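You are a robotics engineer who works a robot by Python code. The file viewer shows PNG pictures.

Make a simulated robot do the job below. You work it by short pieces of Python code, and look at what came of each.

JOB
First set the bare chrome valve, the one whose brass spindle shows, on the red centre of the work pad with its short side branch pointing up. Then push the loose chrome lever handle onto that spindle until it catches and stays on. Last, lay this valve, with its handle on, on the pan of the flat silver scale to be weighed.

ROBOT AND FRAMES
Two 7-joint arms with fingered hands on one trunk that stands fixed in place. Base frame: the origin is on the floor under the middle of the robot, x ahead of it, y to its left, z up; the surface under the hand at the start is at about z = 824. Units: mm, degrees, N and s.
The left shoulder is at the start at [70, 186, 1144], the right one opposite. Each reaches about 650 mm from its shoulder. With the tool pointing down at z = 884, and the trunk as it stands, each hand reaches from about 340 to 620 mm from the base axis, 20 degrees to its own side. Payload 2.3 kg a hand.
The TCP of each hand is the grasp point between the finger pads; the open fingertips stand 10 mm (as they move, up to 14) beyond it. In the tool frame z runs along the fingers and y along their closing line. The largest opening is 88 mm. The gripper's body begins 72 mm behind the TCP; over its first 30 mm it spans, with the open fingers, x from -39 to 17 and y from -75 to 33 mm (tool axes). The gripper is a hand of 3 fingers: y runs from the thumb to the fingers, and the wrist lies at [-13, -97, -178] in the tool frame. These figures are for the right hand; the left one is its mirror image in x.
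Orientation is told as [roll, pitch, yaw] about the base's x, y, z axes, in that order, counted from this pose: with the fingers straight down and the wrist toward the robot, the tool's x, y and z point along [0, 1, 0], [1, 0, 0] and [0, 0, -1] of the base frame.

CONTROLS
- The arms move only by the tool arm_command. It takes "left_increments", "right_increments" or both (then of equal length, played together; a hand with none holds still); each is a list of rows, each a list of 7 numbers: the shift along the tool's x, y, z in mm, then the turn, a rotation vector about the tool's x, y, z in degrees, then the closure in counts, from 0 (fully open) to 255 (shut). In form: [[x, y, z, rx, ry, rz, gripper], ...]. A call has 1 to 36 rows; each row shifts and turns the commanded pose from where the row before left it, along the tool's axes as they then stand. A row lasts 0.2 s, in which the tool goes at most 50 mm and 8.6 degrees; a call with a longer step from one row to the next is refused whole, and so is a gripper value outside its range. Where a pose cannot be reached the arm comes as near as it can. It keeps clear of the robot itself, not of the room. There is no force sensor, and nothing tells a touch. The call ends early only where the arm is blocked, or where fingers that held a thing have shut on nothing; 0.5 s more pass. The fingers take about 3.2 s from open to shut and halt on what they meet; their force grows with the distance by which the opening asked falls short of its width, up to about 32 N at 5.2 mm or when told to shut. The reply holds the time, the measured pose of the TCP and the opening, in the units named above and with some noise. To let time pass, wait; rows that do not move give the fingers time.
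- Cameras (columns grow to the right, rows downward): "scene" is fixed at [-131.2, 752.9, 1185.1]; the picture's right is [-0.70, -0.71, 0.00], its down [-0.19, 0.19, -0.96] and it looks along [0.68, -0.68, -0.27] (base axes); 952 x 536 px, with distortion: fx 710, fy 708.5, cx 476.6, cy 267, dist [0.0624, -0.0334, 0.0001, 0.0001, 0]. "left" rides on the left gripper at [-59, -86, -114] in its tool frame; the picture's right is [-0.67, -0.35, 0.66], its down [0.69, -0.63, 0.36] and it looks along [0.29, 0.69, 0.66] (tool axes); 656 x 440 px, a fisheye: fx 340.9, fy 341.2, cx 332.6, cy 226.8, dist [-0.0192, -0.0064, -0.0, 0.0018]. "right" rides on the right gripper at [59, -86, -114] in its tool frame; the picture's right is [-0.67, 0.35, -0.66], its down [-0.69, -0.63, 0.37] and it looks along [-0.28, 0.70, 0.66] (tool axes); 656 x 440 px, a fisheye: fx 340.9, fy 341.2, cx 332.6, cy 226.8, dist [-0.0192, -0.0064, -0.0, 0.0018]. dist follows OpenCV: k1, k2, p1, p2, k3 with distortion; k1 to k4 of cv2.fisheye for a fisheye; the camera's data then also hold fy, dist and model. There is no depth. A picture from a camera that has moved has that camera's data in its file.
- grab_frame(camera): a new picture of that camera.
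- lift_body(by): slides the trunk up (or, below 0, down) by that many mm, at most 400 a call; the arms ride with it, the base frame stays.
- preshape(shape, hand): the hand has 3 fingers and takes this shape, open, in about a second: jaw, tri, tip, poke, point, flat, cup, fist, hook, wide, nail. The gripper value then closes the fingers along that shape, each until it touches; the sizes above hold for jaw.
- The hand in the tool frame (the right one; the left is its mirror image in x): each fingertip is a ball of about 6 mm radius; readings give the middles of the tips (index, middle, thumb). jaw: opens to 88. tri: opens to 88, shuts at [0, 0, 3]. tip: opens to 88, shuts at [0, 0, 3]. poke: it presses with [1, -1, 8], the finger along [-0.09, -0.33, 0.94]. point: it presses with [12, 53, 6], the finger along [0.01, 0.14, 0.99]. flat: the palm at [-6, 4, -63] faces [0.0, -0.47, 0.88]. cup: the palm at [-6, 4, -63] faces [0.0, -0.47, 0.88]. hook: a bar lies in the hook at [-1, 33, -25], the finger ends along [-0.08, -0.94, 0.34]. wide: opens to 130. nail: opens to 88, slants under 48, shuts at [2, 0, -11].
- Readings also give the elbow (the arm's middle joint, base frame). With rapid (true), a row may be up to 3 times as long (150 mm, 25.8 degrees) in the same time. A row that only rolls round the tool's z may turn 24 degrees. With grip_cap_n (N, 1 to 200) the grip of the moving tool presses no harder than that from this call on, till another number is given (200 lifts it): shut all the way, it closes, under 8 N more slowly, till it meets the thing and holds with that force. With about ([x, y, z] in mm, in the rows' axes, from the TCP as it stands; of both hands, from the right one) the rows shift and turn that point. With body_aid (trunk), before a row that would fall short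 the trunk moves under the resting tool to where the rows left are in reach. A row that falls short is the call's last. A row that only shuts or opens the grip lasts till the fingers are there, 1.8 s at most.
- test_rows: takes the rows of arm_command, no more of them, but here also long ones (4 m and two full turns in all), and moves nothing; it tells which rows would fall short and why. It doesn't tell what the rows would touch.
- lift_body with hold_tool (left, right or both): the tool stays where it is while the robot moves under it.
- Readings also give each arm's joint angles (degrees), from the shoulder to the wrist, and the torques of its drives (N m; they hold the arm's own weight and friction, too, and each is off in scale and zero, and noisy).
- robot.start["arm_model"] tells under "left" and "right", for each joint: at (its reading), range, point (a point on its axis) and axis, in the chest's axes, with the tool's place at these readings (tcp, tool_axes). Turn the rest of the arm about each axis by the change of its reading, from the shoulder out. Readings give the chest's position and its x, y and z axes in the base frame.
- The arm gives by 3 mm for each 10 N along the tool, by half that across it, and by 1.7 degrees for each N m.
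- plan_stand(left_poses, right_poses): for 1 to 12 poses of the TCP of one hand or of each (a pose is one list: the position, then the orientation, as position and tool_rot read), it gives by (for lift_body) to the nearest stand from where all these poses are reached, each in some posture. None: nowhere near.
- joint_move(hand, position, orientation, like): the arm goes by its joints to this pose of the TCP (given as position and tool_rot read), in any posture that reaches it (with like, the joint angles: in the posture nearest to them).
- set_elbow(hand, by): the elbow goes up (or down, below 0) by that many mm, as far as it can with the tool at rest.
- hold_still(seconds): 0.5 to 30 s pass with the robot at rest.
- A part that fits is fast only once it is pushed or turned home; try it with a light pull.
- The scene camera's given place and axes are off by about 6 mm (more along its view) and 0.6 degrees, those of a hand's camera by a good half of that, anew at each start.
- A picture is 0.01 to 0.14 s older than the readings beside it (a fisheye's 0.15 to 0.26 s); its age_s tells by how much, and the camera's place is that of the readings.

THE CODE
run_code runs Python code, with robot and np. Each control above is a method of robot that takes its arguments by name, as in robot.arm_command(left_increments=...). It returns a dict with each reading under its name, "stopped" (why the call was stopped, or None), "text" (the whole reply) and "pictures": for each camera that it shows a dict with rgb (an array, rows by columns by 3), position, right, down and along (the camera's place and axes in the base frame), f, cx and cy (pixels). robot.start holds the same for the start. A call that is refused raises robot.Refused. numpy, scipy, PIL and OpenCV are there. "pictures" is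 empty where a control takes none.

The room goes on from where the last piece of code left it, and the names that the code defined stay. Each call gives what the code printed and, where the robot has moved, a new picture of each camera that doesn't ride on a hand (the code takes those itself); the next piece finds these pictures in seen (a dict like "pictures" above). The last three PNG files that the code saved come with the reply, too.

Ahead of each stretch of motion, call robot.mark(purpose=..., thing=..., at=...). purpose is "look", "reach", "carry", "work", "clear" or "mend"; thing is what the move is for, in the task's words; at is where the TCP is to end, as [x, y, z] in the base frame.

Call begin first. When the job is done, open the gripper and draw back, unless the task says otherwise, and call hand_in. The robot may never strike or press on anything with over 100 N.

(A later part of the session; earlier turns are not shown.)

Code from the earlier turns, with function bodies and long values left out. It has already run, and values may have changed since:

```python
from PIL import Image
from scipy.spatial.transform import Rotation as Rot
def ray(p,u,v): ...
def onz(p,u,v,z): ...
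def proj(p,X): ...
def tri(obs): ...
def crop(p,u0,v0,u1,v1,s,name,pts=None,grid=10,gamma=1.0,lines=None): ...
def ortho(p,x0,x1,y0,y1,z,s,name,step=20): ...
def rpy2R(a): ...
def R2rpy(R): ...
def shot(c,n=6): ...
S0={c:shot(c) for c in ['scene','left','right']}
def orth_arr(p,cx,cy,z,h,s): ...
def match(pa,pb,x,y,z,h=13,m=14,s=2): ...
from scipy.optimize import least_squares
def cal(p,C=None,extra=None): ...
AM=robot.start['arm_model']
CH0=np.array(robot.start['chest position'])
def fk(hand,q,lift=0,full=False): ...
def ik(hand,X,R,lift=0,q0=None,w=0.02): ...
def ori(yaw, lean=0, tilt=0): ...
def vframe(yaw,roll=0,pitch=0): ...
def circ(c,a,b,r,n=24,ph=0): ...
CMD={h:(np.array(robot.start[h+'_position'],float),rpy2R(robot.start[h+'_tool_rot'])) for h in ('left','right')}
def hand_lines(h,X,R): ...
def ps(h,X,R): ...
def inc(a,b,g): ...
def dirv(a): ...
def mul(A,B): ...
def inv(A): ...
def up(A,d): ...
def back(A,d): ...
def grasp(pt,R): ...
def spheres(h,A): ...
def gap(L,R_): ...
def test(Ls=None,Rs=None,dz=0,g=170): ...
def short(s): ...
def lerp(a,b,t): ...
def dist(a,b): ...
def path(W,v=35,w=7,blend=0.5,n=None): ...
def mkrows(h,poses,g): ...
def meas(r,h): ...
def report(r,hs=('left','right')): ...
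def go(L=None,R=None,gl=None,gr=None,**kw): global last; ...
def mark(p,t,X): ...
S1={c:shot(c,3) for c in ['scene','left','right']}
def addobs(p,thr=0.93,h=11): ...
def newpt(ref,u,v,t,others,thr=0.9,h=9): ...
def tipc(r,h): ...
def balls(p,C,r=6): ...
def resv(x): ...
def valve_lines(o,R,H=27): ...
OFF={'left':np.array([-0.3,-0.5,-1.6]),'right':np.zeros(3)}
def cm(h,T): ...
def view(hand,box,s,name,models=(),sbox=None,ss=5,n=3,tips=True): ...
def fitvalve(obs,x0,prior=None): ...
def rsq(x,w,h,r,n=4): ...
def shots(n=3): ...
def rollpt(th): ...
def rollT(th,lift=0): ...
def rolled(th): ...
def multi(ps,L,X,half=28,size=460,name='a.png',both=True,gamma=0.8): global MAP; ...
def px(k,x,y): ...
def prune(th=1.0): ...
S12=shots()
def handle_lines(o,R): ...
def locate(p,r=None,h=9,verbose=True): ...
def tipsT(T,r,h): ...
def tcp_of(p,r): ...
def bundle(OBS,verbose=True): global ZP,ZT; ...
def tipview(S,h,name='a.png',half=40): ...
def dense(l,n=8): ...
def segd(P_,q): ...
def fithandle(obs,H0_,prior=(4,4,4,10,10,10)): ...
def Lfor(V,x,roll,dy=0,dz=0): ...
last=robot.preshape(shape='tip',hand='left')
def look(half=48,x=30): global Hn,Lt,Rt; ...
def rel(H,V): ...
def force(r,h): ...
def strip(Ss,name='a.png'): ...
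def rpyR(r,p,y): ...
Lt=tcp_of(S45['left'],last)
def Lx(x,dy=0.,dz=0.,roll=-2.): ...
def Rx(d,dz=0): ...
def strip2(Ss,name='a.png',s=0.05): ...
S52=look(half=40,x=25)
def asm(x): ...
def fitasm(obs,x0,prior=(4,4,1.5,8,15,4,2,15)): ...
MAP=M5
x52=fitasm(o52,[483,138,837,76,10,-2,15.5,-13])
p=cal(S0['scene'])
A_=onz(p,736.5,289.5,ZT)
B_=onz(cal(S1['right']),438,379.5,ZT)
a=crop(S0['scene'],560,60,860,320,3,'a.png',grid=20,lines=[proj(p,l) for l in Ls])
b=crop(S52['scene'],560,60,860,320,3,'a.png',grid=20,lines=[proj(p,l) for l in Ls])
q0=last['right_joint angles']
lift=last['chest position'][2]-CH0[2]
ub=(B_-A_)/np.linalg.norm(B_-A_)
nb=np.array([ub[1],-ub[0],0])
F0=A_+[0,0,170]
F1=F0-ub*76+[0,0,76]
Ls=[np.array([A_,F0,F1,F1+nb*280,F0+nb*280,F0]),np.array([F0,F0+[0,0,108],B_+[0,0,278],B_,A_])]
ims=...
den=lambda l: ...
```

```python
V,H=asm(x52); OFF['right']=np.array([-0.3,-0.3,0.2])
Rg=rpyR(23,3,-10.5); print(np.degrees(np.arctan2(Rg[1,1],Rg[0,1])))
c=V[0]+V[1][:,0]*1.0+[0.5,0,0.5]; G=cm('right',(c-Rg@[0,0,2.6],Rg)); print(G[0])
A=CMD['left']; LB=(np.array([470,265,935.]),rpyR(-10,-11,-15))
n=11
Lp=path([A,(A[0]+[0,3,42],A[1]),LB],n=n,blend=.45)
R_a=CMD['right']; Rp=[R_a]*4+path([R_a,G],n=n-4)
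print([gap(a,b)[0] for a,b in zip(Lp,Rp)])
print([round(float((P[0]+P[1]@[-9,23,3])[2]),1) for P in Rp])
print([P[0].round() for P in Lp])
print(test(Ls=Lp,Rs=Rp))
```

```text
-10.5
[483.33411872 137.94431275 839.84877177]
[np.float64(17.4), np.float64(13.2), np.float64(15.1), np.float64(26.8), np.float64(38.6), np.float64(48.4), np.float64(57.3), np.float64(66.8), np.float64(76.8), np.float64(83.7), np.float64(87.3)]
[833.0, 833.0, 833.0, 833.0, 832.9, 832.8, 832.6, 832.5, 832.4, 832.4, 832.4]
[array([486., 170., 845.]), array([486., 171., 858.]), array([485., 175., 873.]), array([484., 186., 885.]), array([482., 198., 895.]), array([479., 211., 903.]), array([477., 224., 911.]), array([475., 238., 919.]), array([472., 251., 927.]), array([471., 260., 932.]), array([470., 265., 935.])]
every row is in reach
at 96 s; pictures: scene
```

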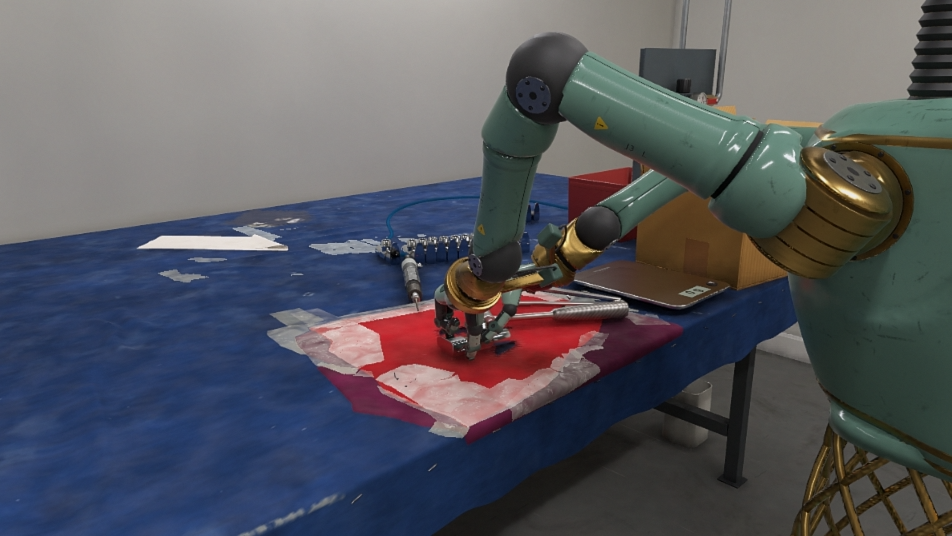

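```python
print((tipsT(Lt,last,'left')-H[0])@H[1])
Lp=path([A,(A[0]+[0,1,42],A[1]),LB],n=n,blend=.45)
mark('clear','lever handle',LB[0])
go(L=Lp,R=Rp,gl=[165,165,160,145,130,115,100,85,70,55,40],gr=[255,255,200,180,165,160,160,160,160,160,160])
S53=shots()
for c in ('left','right'): locate(S53[c])
Rt=tcp_of(S53['right'],last); print(Rt[0]-CMD['right'][0],last['right_elbow'])
print((tipsT(Rt,last,'right')-V[0])@V[1],tipsT(Rt,last,'right'))
multi(S53.values(),valve_lines(*V,H=28)+handle_lines(*H),V[0]+V[1]@[5,-4,5],half=52,size=660,name='a.png',gamma=.7)
```

```text
[[ 18.16384014 -19.8647091    4.24840167]
 [ 31.41666508  13.41593908  38.77406008]
 [ 14.89691476  23.56101364  -3.43168967]]
t 99.0 stopped None chest [6.0, 3.0, 1072.7]
left [472.5 266.7 935.6] [-9.9, -11.0, -14.8] err [2.5 1.7 0.6] [ 0.1 -0.   0.2] w 75.2 
  tips [[-0.3, 43.0, 4.1], [7.2, -2.4, -39.9], [1.1, -44.0, 2.5]] 
  q [147.1, 55.5, 13.1, 98.9, -39.3, -16.3, -15.5] tq [3.83, -5.54, 2.27, -0.79, 0.19, 0.61, 0.05]
right [481.6 137.  839.5] [22.9, 3.0, -10.5] err [-1.7 -0.9 -0.3] [-0.1  0.   0. ] w 33.9 
  tips [[4.8, 22.3, 3.2], [-9.9, 22.4, 3.2], [0.2, -24.6, 2.5]] 
  q [98.1, -16.8, 55.8, 60.3, 72.4, 44.4, -65.3] tq [5.78, 0.97, 1.67, -1.08, -0.22, -0.02, 0.04]
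left 23 pts extra [-0.37  0.07  1.27 -0.09  0.1   0.  ] med 0.13
right 23 pts extra [ 0.96  1.11 -0.11 -0.05 -0.22  0.  ] med 0.13
[-2.22353719 -1.27702711 -0.70244614] [282.8, -104.2, 1090.1]
[[  4.90229892 -20.84937157   2.73335158]
 [ -8.74389957 -21.74597368  -2.65899218]
 [ -0.6277804   25.64208841  -2.6724205 ]] [[503.97652656 138.24046035 836.85641755]
 [501.32545008 124.97265868 831.10861515]
 [457.03953618 142.2601957  838.27791737]]
at 99 s; pictures: scene, a.png
```

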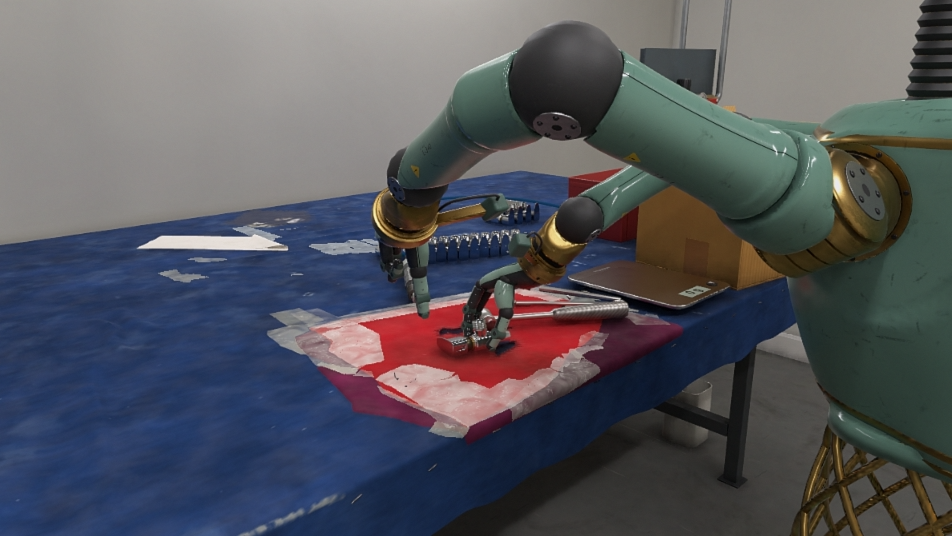

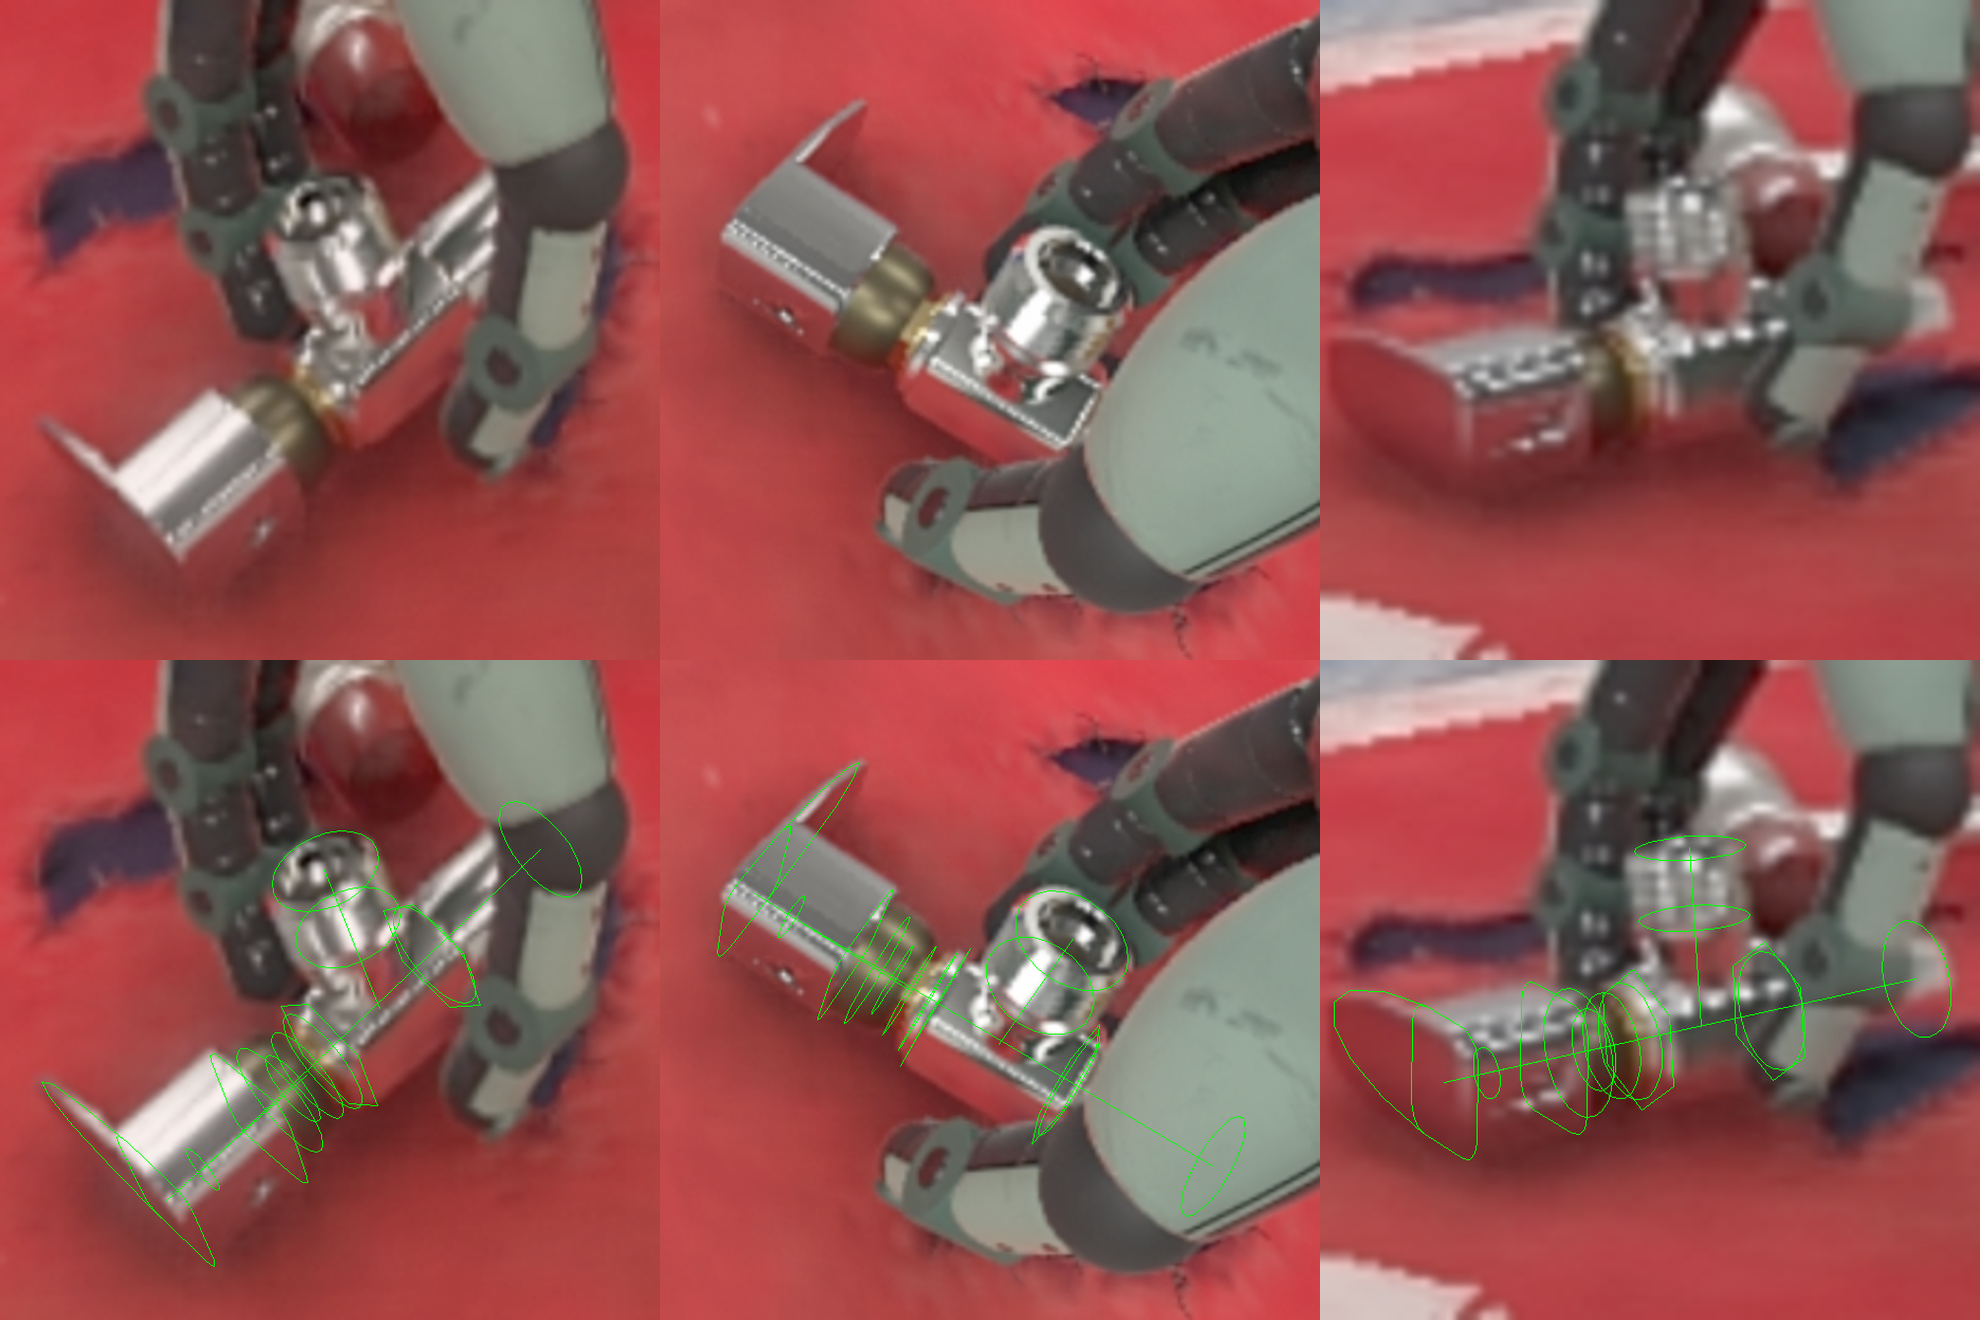

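```python
G2=(CMD['right'][0]+[2.5,1.0,1.1],CMD['right'][1])
mark('reach','valve with its handle',G2[0])
go(R=[G2]*5,gr=[175,192,255,255,255],grip_cap_n=12)
S54=shots()
for c in ('left','right'): locate(S54[c])
Rt=tcp_of(S54['right'],last); print(Rt[0]-CMD['right'][0],last['right_elbow'])
print((tipsT(Rt,last,'right')-V[0])@V[1],tipsT(Rt,last,'right'))
multi(S54.values(),valve_lines(*V,H=28)+handle_lines(*H),V[0]+V[1]@[5,-4,5],half=52,size=660,name='a.png',gamma=.7); M54=MAP
```

```text
t 100.9 stopped None chest [6.2, 3.0, 1072.7]
right [483.9 138.4 841.2] [22.9, 3.0, -10.5] err [-1.9 -0.5  0.3] [-0.1  0.   0. ] w 19.7 
  tips [[5.0, 14.9, 2.9], [-9.1, 15.1, 2.9], [1.0, -12.0, 0.9]] 
  q [97.8, -17.3, 56.2, 58.4, 73.4, 44.4, -67.2] tq [5.9, 0.94, 1.72, -0.98, -0.08, -0.04, -0.01]
left 24 pts extra [ 1.4  -1.8   0.56 -0.12  0.1  -0.  ] med 0.14
right 23 pts extra [-0.78  0.41  0.18 -0.01 -0.08  0.01] med 0.14
[-1.20940017 -1.25070115  0.15055601] [282.4, -100.8, 1090.0]
[[  6.55490687 -16.37070292   4.78993007]
 [ -6.53895503 -17.32467931  -0.35698255]
 [  1.56181018  10.35009402   2.6270624 ]] [[500.259993   140.63833403 839.58710996]
 [497.81082159 127.88773113 834.08495719]
 [473.04896868 141.12461458 841.2999109 ]]
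at 101 s; pictures: scene, a.png
```

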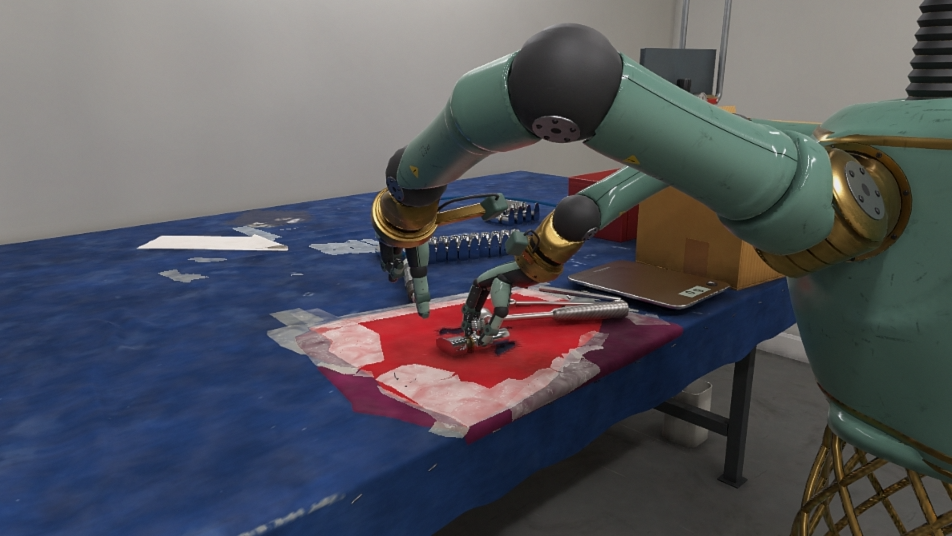

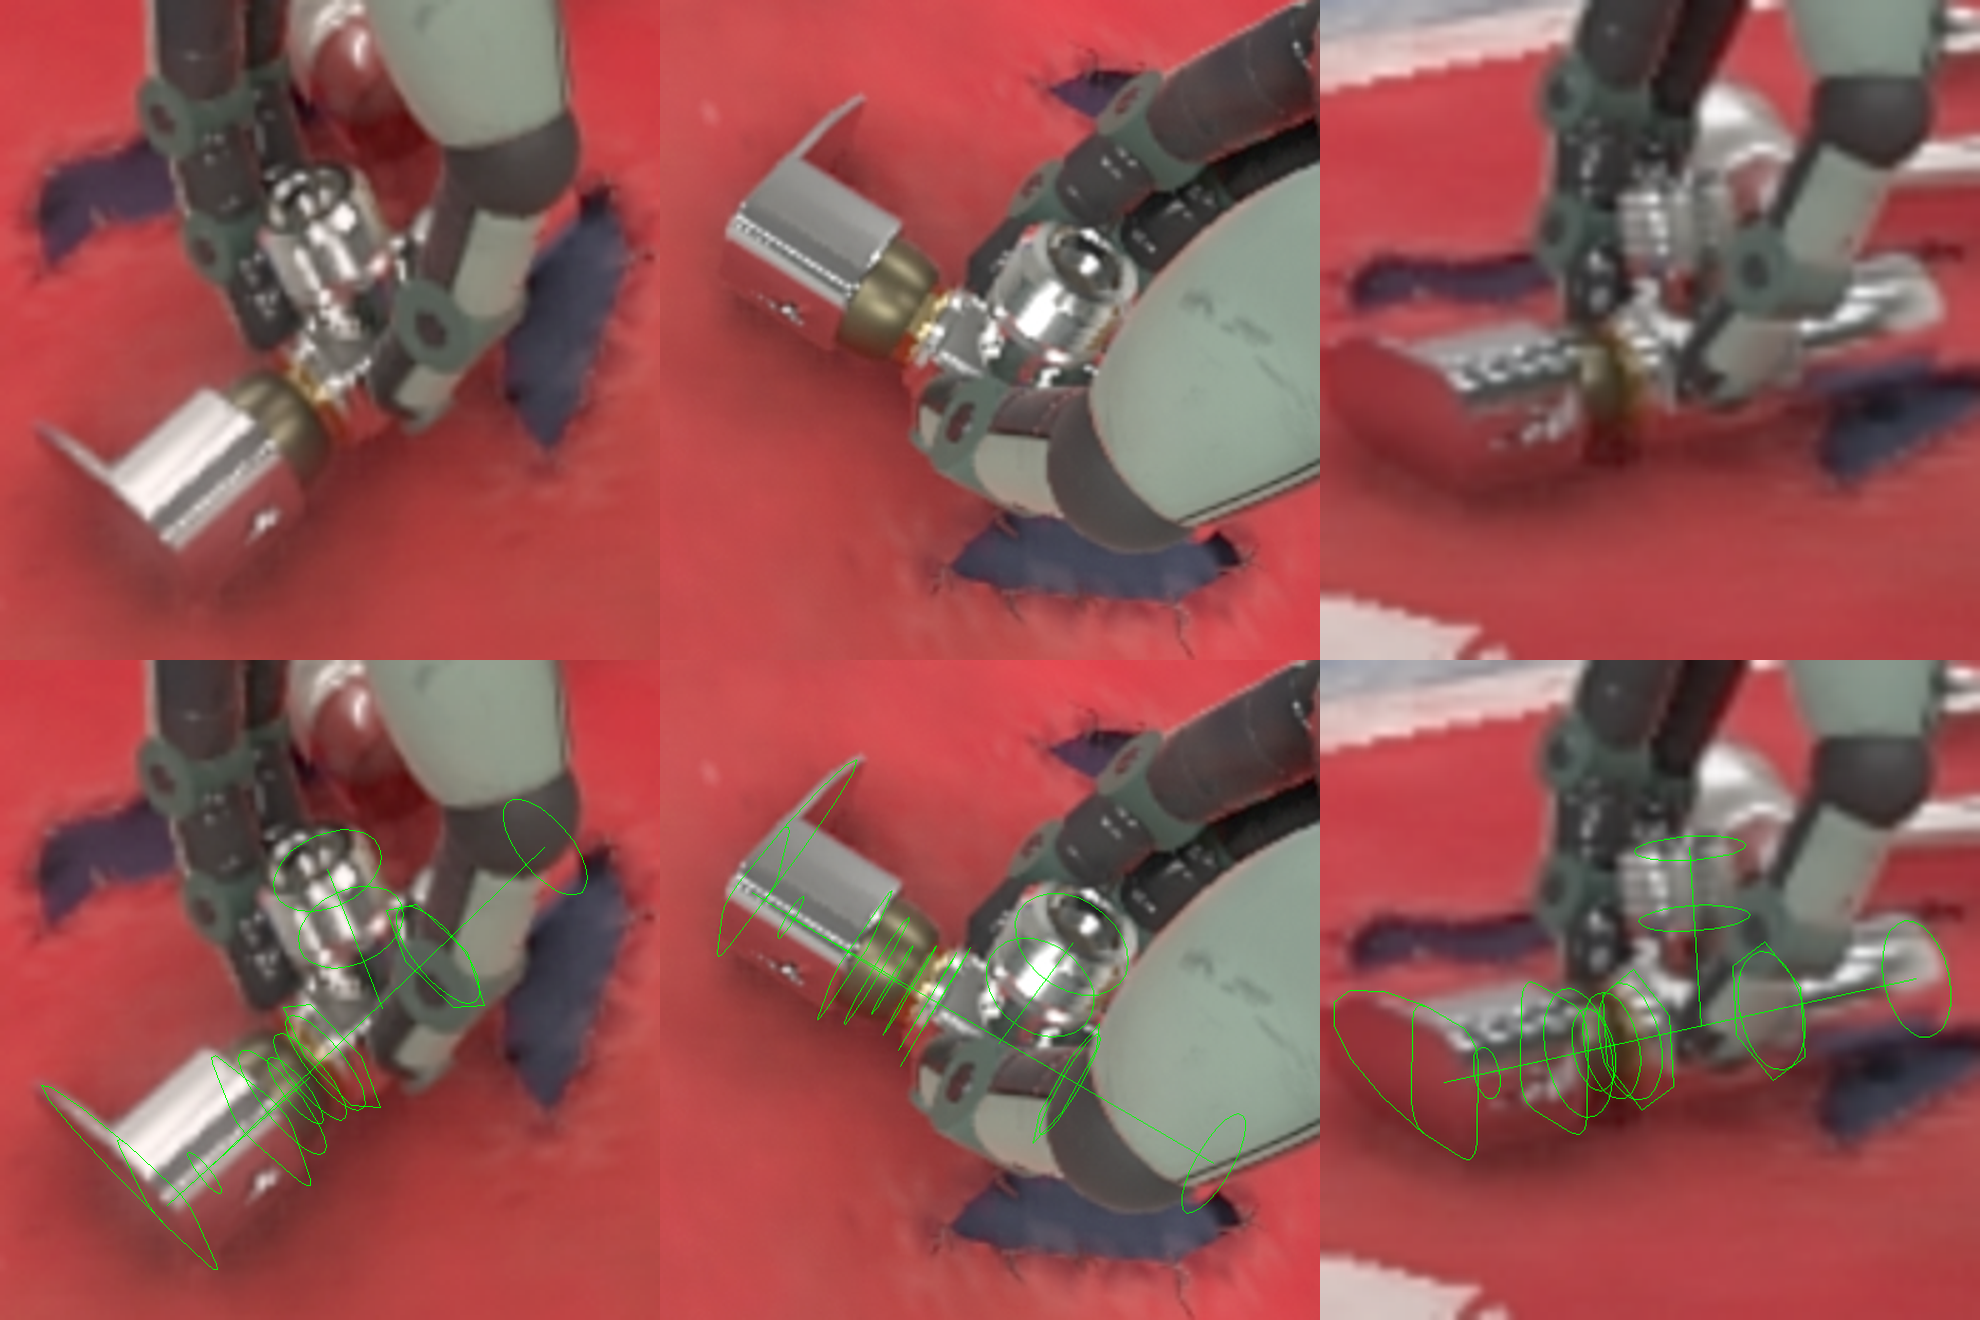

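```python
F1=F0-ub*86+[0,0,72]
EDG=np.vstack([np.linspace(F0,F1,20),np.linspace(F1,F1+nb*280,30),np.linspace(A_,A_+[0,0,280],30)]+[np.linspace(A_+[0,0,h],B_+[0,0,h],20) for h in range(0,281,20)])
def clear(q,lift):
    P=fk('right',q,lift,True)[2]
    S=[(P[1]+(P[3]-P[1])*t,48) for t in np.linspace(0,1,10)]+[(P[3]+(P[5]-P[3])*t,45-13*t) for t in np.linspace(0,1,15)]+[(P[6],38)]
    return round(min(np.linalg.norm(EDG-c,axis=1).min()-r for c,r in S))
def ike(X,R,lift,ez_,q0):
    lo,hi=np.array(AM['right']['range']).T
    def res(q):
        x,r,P=fk('right',q,lift,True); return np.concatenate([x-X,np.degrees(Rot.from_matrix(r@R.T).as_rotvec())*3,[.2*(P[3][2]-ez_)]])
    return least_squares(res,np.clip(q0,lo+3.1,hi-3.1),bounds=(lo+3,hi-3)).x
for yaw in (-25,-40,-55):
    for e_ in (1075,1120,1160):
        q=ike(np.array([495,-232,853.]),rpyR(23,3,yaw),lift,e_,[110,50,50,85,80,30,-90]); P=fk('right',q,lift,True)[2]
        print(yaw,e_,q.round(),P[3].round(),P[5].round(),clear(q,lift))
mark('carry','valve with its handle',[495,-232,854])
U=(G2[0]+[-1,0,9],G2[1])
go(R=[lerp(G2,U,t) for t in (.25,.65,1)])
S55=shots()
for c in ('left','right'): locate(S55[c])
Rt0=Rt; Rt=tcp_of(S55['right'],last); print(Rt[0]-CMD['right'][0],last['right_elbow'])
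x55=x52+[.5,0,9,0,5,0,0,0]; V,H=asm(x55)
print((tipsT(Rt,last,'right')-V[0])@V[1])
multi(S55.values(),valve_lines(*V,H=28)+handle_lines(*H),V[0]+V[1]@[5,-4,5],half=52,size=660,name='a.png',gamma=.7); M55=MAP
```

```text
-25 1075 [ 95.  60.  70.  97.  59.  43. -93.] [ 205. -372. 1075.] [ 381. -268. 1017.] -17
-25 1120 [115.  52.  40.  97.  62.  30. -80.] [ 217. -356. 1120.] [ 381. -268. 1017.] -12
-25 1160 [125.  38.  18.  97.  55.  16. -58.] [ 233. -322. 1160.] [ 380. -268. 1017.] 17
-40 1075 [ 94.  56.  71. 102.  49.  56. -69.] [ 215. -364. 1075.] [ 375. -237. 1017.] -9
-40 1120 [113.  49.  43. 102.  53.  45. -57.] [ 226. -348. 1120.] [ 375. -237. 1017.] 0
-40 1160 [124.  37.  23. 102.  52.  32. -42.] [ 239. -315. 1160.] [ 375. -237. 1017.] 31
-55 1075 [ 94.  51.  71. 102.  47.  69. -52.] [ 232. -349. 1075.] [ 378. -206. 1017.] -7
-55 1120 [111.  44.  47. 102.  53.  58. -42.] [ 241. -332. 1120.] [ 378. -206. 1017.] 12
-55 1160 [122.  32.  27. 102.  58.  45. -30.] [ 251. -298. 1160.] [ 378. -206. 1017.] 48
t 101.9 stopped None chest [6.6, 3.0, 1074.5]
right [484.8 140.1 850.8] [22.9, 3.0, -10.6] err [-0.   1.2  0.9] [-0.1  0.  -0.1] w 19.4 
  tips [[5.1, 13.4, 2.4], [-9.1, 15.1, 2.9], [-0.4, -11.7, 1.4]] 
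  q [99.2, -16.9, 57.1, 59.4, 74.4, 45.2, -67.7] tq [6.73, 1.32, 2.19, -1.5, -0.3, -0.22, 0.02]
left 24 pts extra [ 1.49 -1.67  0.52 -0.13  0.09  0.01] med 0.14
right 20 pts extra [ 0.22  1.63  0.22 -0.13 -0.03 -0.04] med 0.14
[-0.85842128 -0.89066251 -0.83140488] [281.1, -102.3, 1093.2]
[[  6.50098391 -13.41000623   5.15921116]
 [ -6.4854842  -16.33234142  -0.09355983]
 [  0.57661883  10.98437764  -0.41536808]]
at 102 s; pictures: scene, a.png
```

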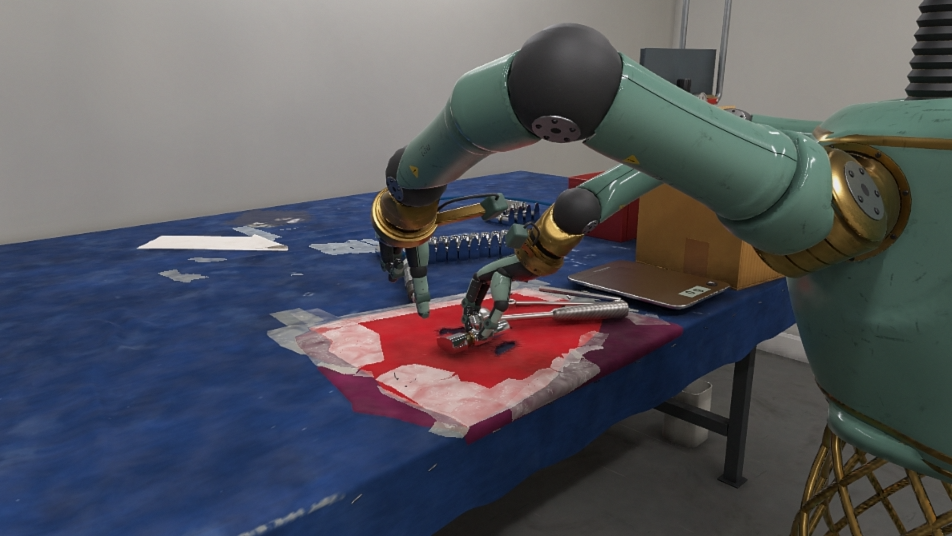

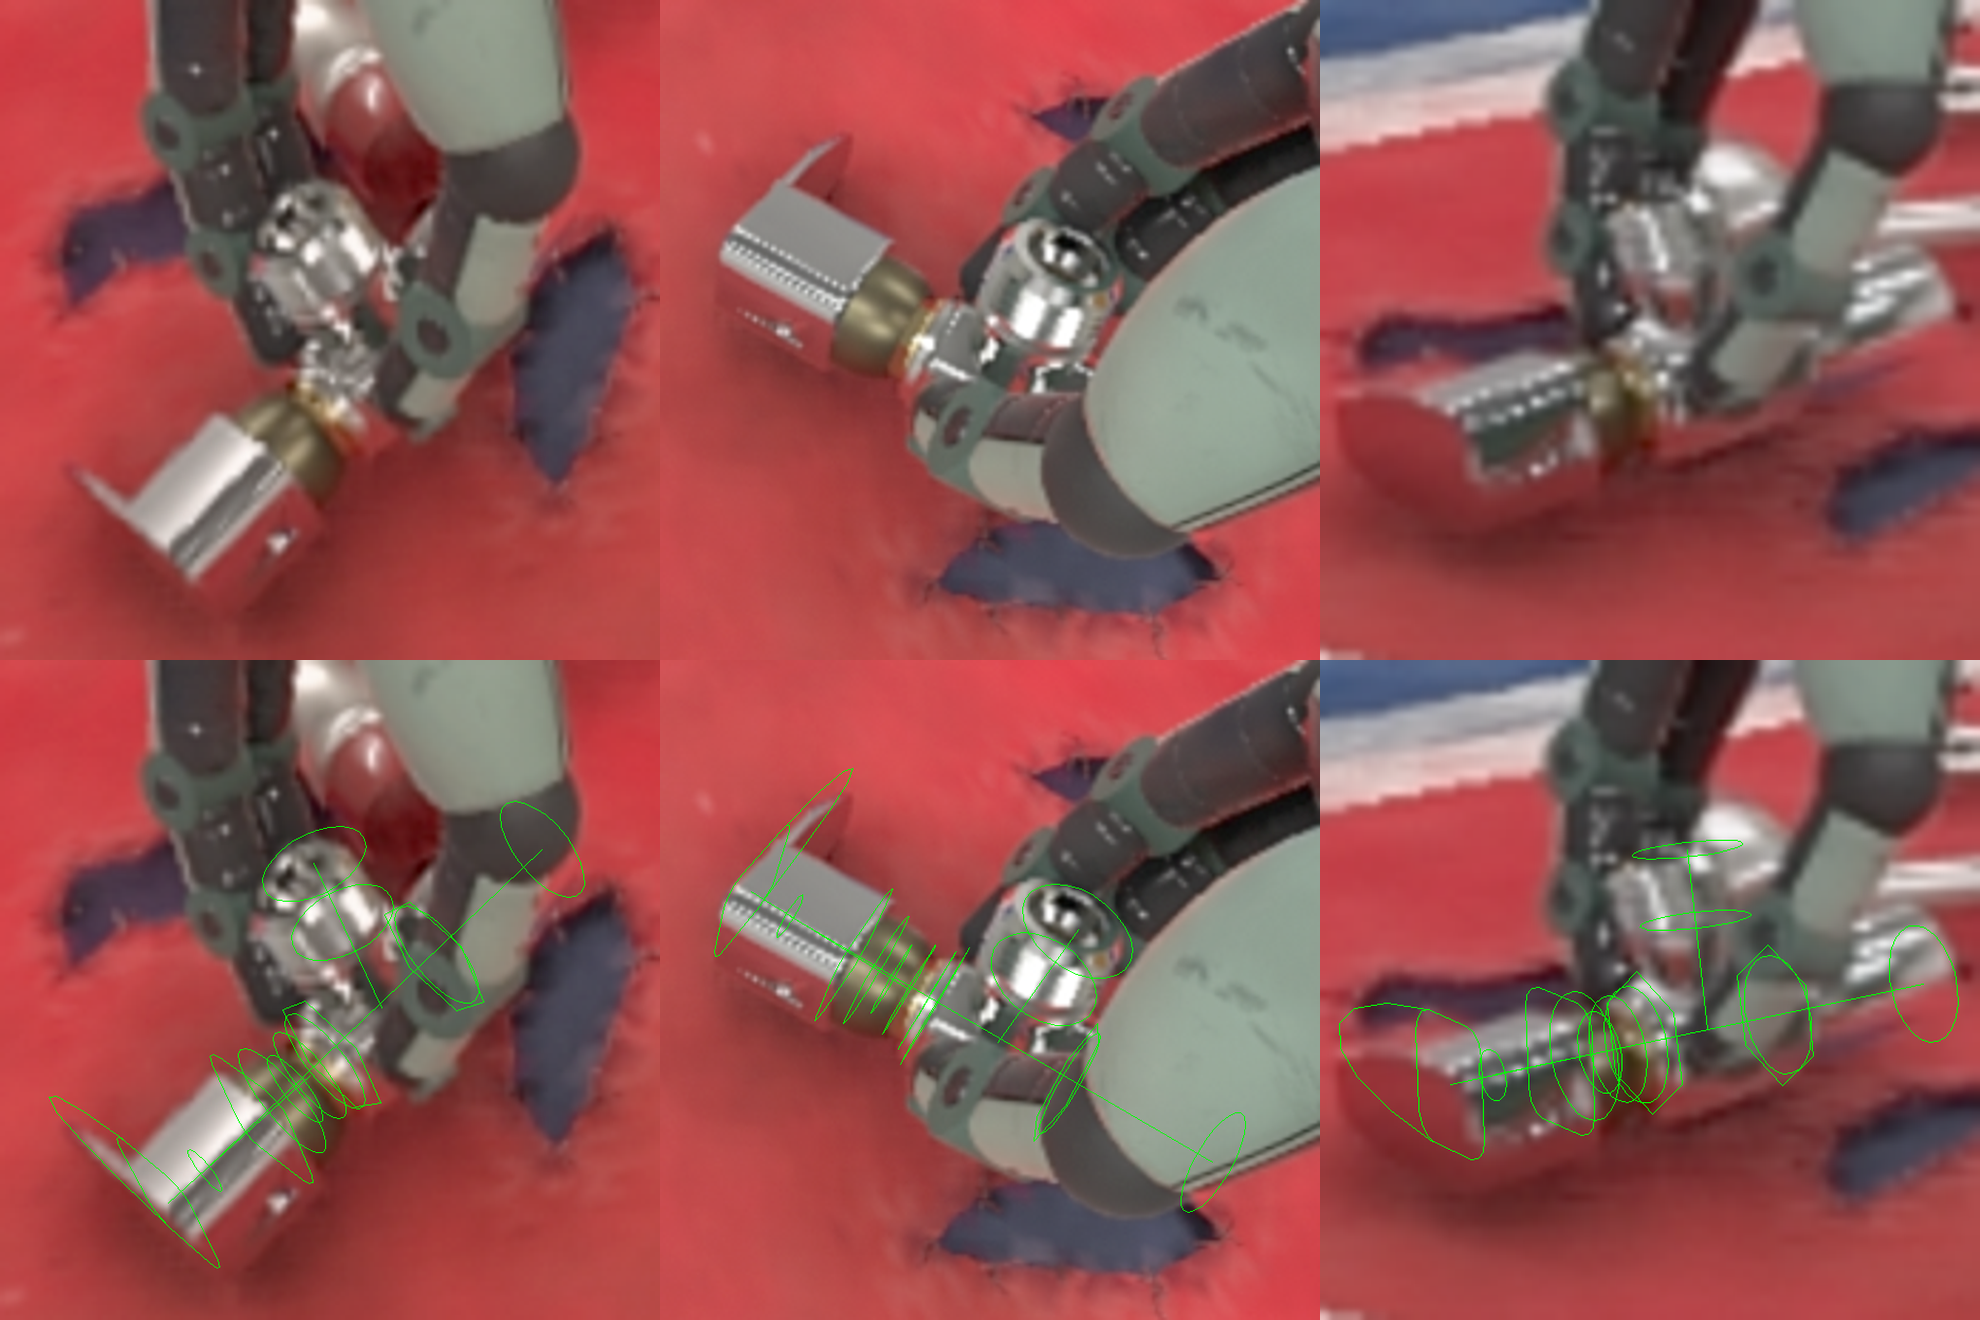

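```python
MAP=M55
o55=[px('top',1068,255),px('top',298,215),px('top',1650,198)]
o55+=[px('front',*q) for q in [(222,415),(280,462),(322,520),(892,240),(850,290),(830,365),(1540,352)]]
o55+=[px('back',*q) for q in [(72,468),(125,507),(188,578),(228,615),(845,135),(778,183),(720,248),(718,315),(1340,400),(1410,395),(1462,430),(1480,510),(1360,470)]]
o55+=[px('rim',*q) for q in [(285,390),(345,455),(932,292),(900,372)]]+[px('rrim',*q) for q in [(1915,243),(1945,275),(1950,310)]]
x55=fitasm(o55,x55+[0,0,-1,0,5,7,0,0],prior=(4,4,4,8,15,10,1,3)); V,H=asm(x55)
print((tipsT(Rt,last,'right')-V[0])@V[1]); print('lowest',np.vstack(handle_lines(*H))[:,2].min())
multi(S55.values(),valve_lines(*V,H=28)+handle_lines(*H),V[0]+V[1]@[5,-4,5],half=52,size=660,name='a.png',gamma=.7,both=False)
```

```text
[484.  136.6 845.1  79.2  16.1   5.4  16.8  -7.2] handle roll 8.9 [-0.4 -0.5 -0.7 -0.3  1.9 -0.2  0.4  0.   0.6  1.7  1.2  0.4  0.5  0.5  0.8  0.6  0.2  0.1  0.9  2.8  1.   0.8  0.6  1.6  1.2  0.9  0.4  0.1  0.6  1.9  0.1
  0.3  0.4]
[[  6.75488936 -11.53832111   7.14729333]
 [ -5.50857544 -14.90044537   0.58348713]
 [  1.23083383  12.48944491  -0.16100813]]
lowest 829.6617560586675
at 102 s; pictures: a.png
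```

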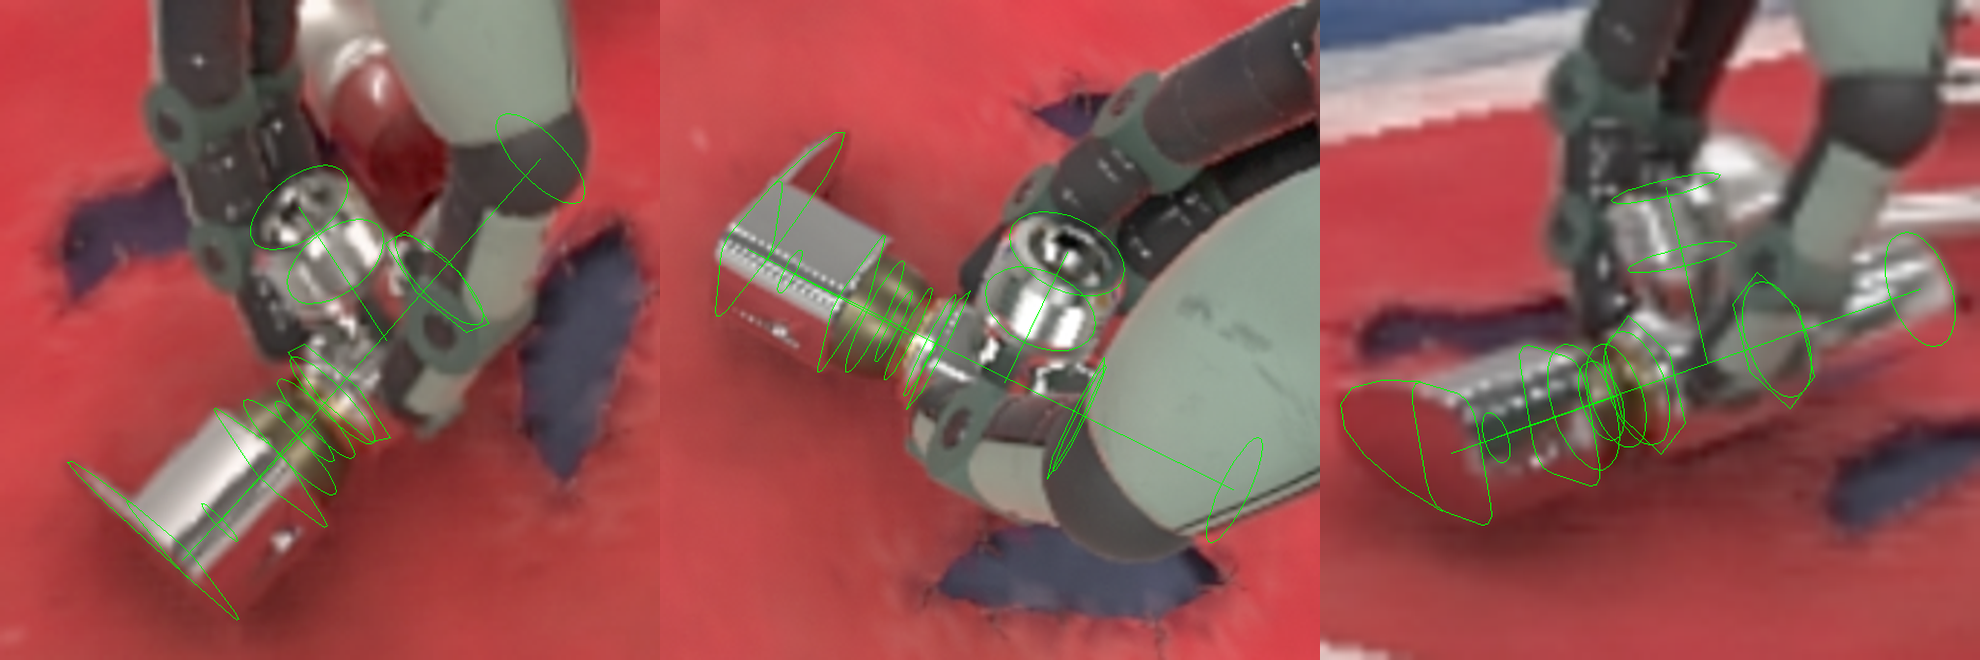

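```python
GA=mul(inv(Rt),V); GAH=mul(inv(Rt),H)
U2=(U[0]+[-1,-1,11],U[1])
go(R=[lerp(U,U2,t) for t in (.2,.5,.8,1)])
S56=shots()
for c in ('left','right'): locate(S56[c])
Rt=tcp_of(S56['right'],last); print(Rt[0]-CMD['right'][0],last['right_elbow'])
V=mul(Rt,GA); H=mul(Rt,GAH)
print((tipsT(Rt,last,'right')-V[0])@V[1])
multi(S56.values(),valve_lines(*V,H=28)+handle_lines(*H),V[0]+V[1]@[5,-4,5],half=52,size=660,name='a.png',gamma=.7); M56=MAP
```

```text
t 103.0 stopped None chest [6.6, 3.0, 1074.5]
right [482.7 136.9 861.9] [22.9, 3.0, -10.5] err [-1.1 -1.   1. ] [-0.1  0.   0. ] w 19.2 
  tips [[3.6, 14.3, 2.2], [-9.6, 15.3, 1.6], [0.1, -12.4, 2.1]] 
  q [101.6, -15.6, 58.0, 62.2, 75.0, 46.1, -67.4] tq [6.58, 1.46, 2.4, -1.49, -0.23, -0.15, 0.0]
left 25 pts extra [ 1.33 -1.74  0.77 -0.14  0.13  0.  ] med 0.14
right 22 pts extra [-0.61  1.05  0.47 -0.13 -0.03  0.08] med 0.17
[-1.61189392 -1.876778   -0.87903903] [282.8, -106.3, 1102.9]
[[  5.34584586 -12.54627296   6.83323996]
 [ -6.56194129 -14.89921682   1.51644955]
 [  1.99656523  13.09204315  -0.6906597 ]]
at 103 s; pictures: scene, a.png
```

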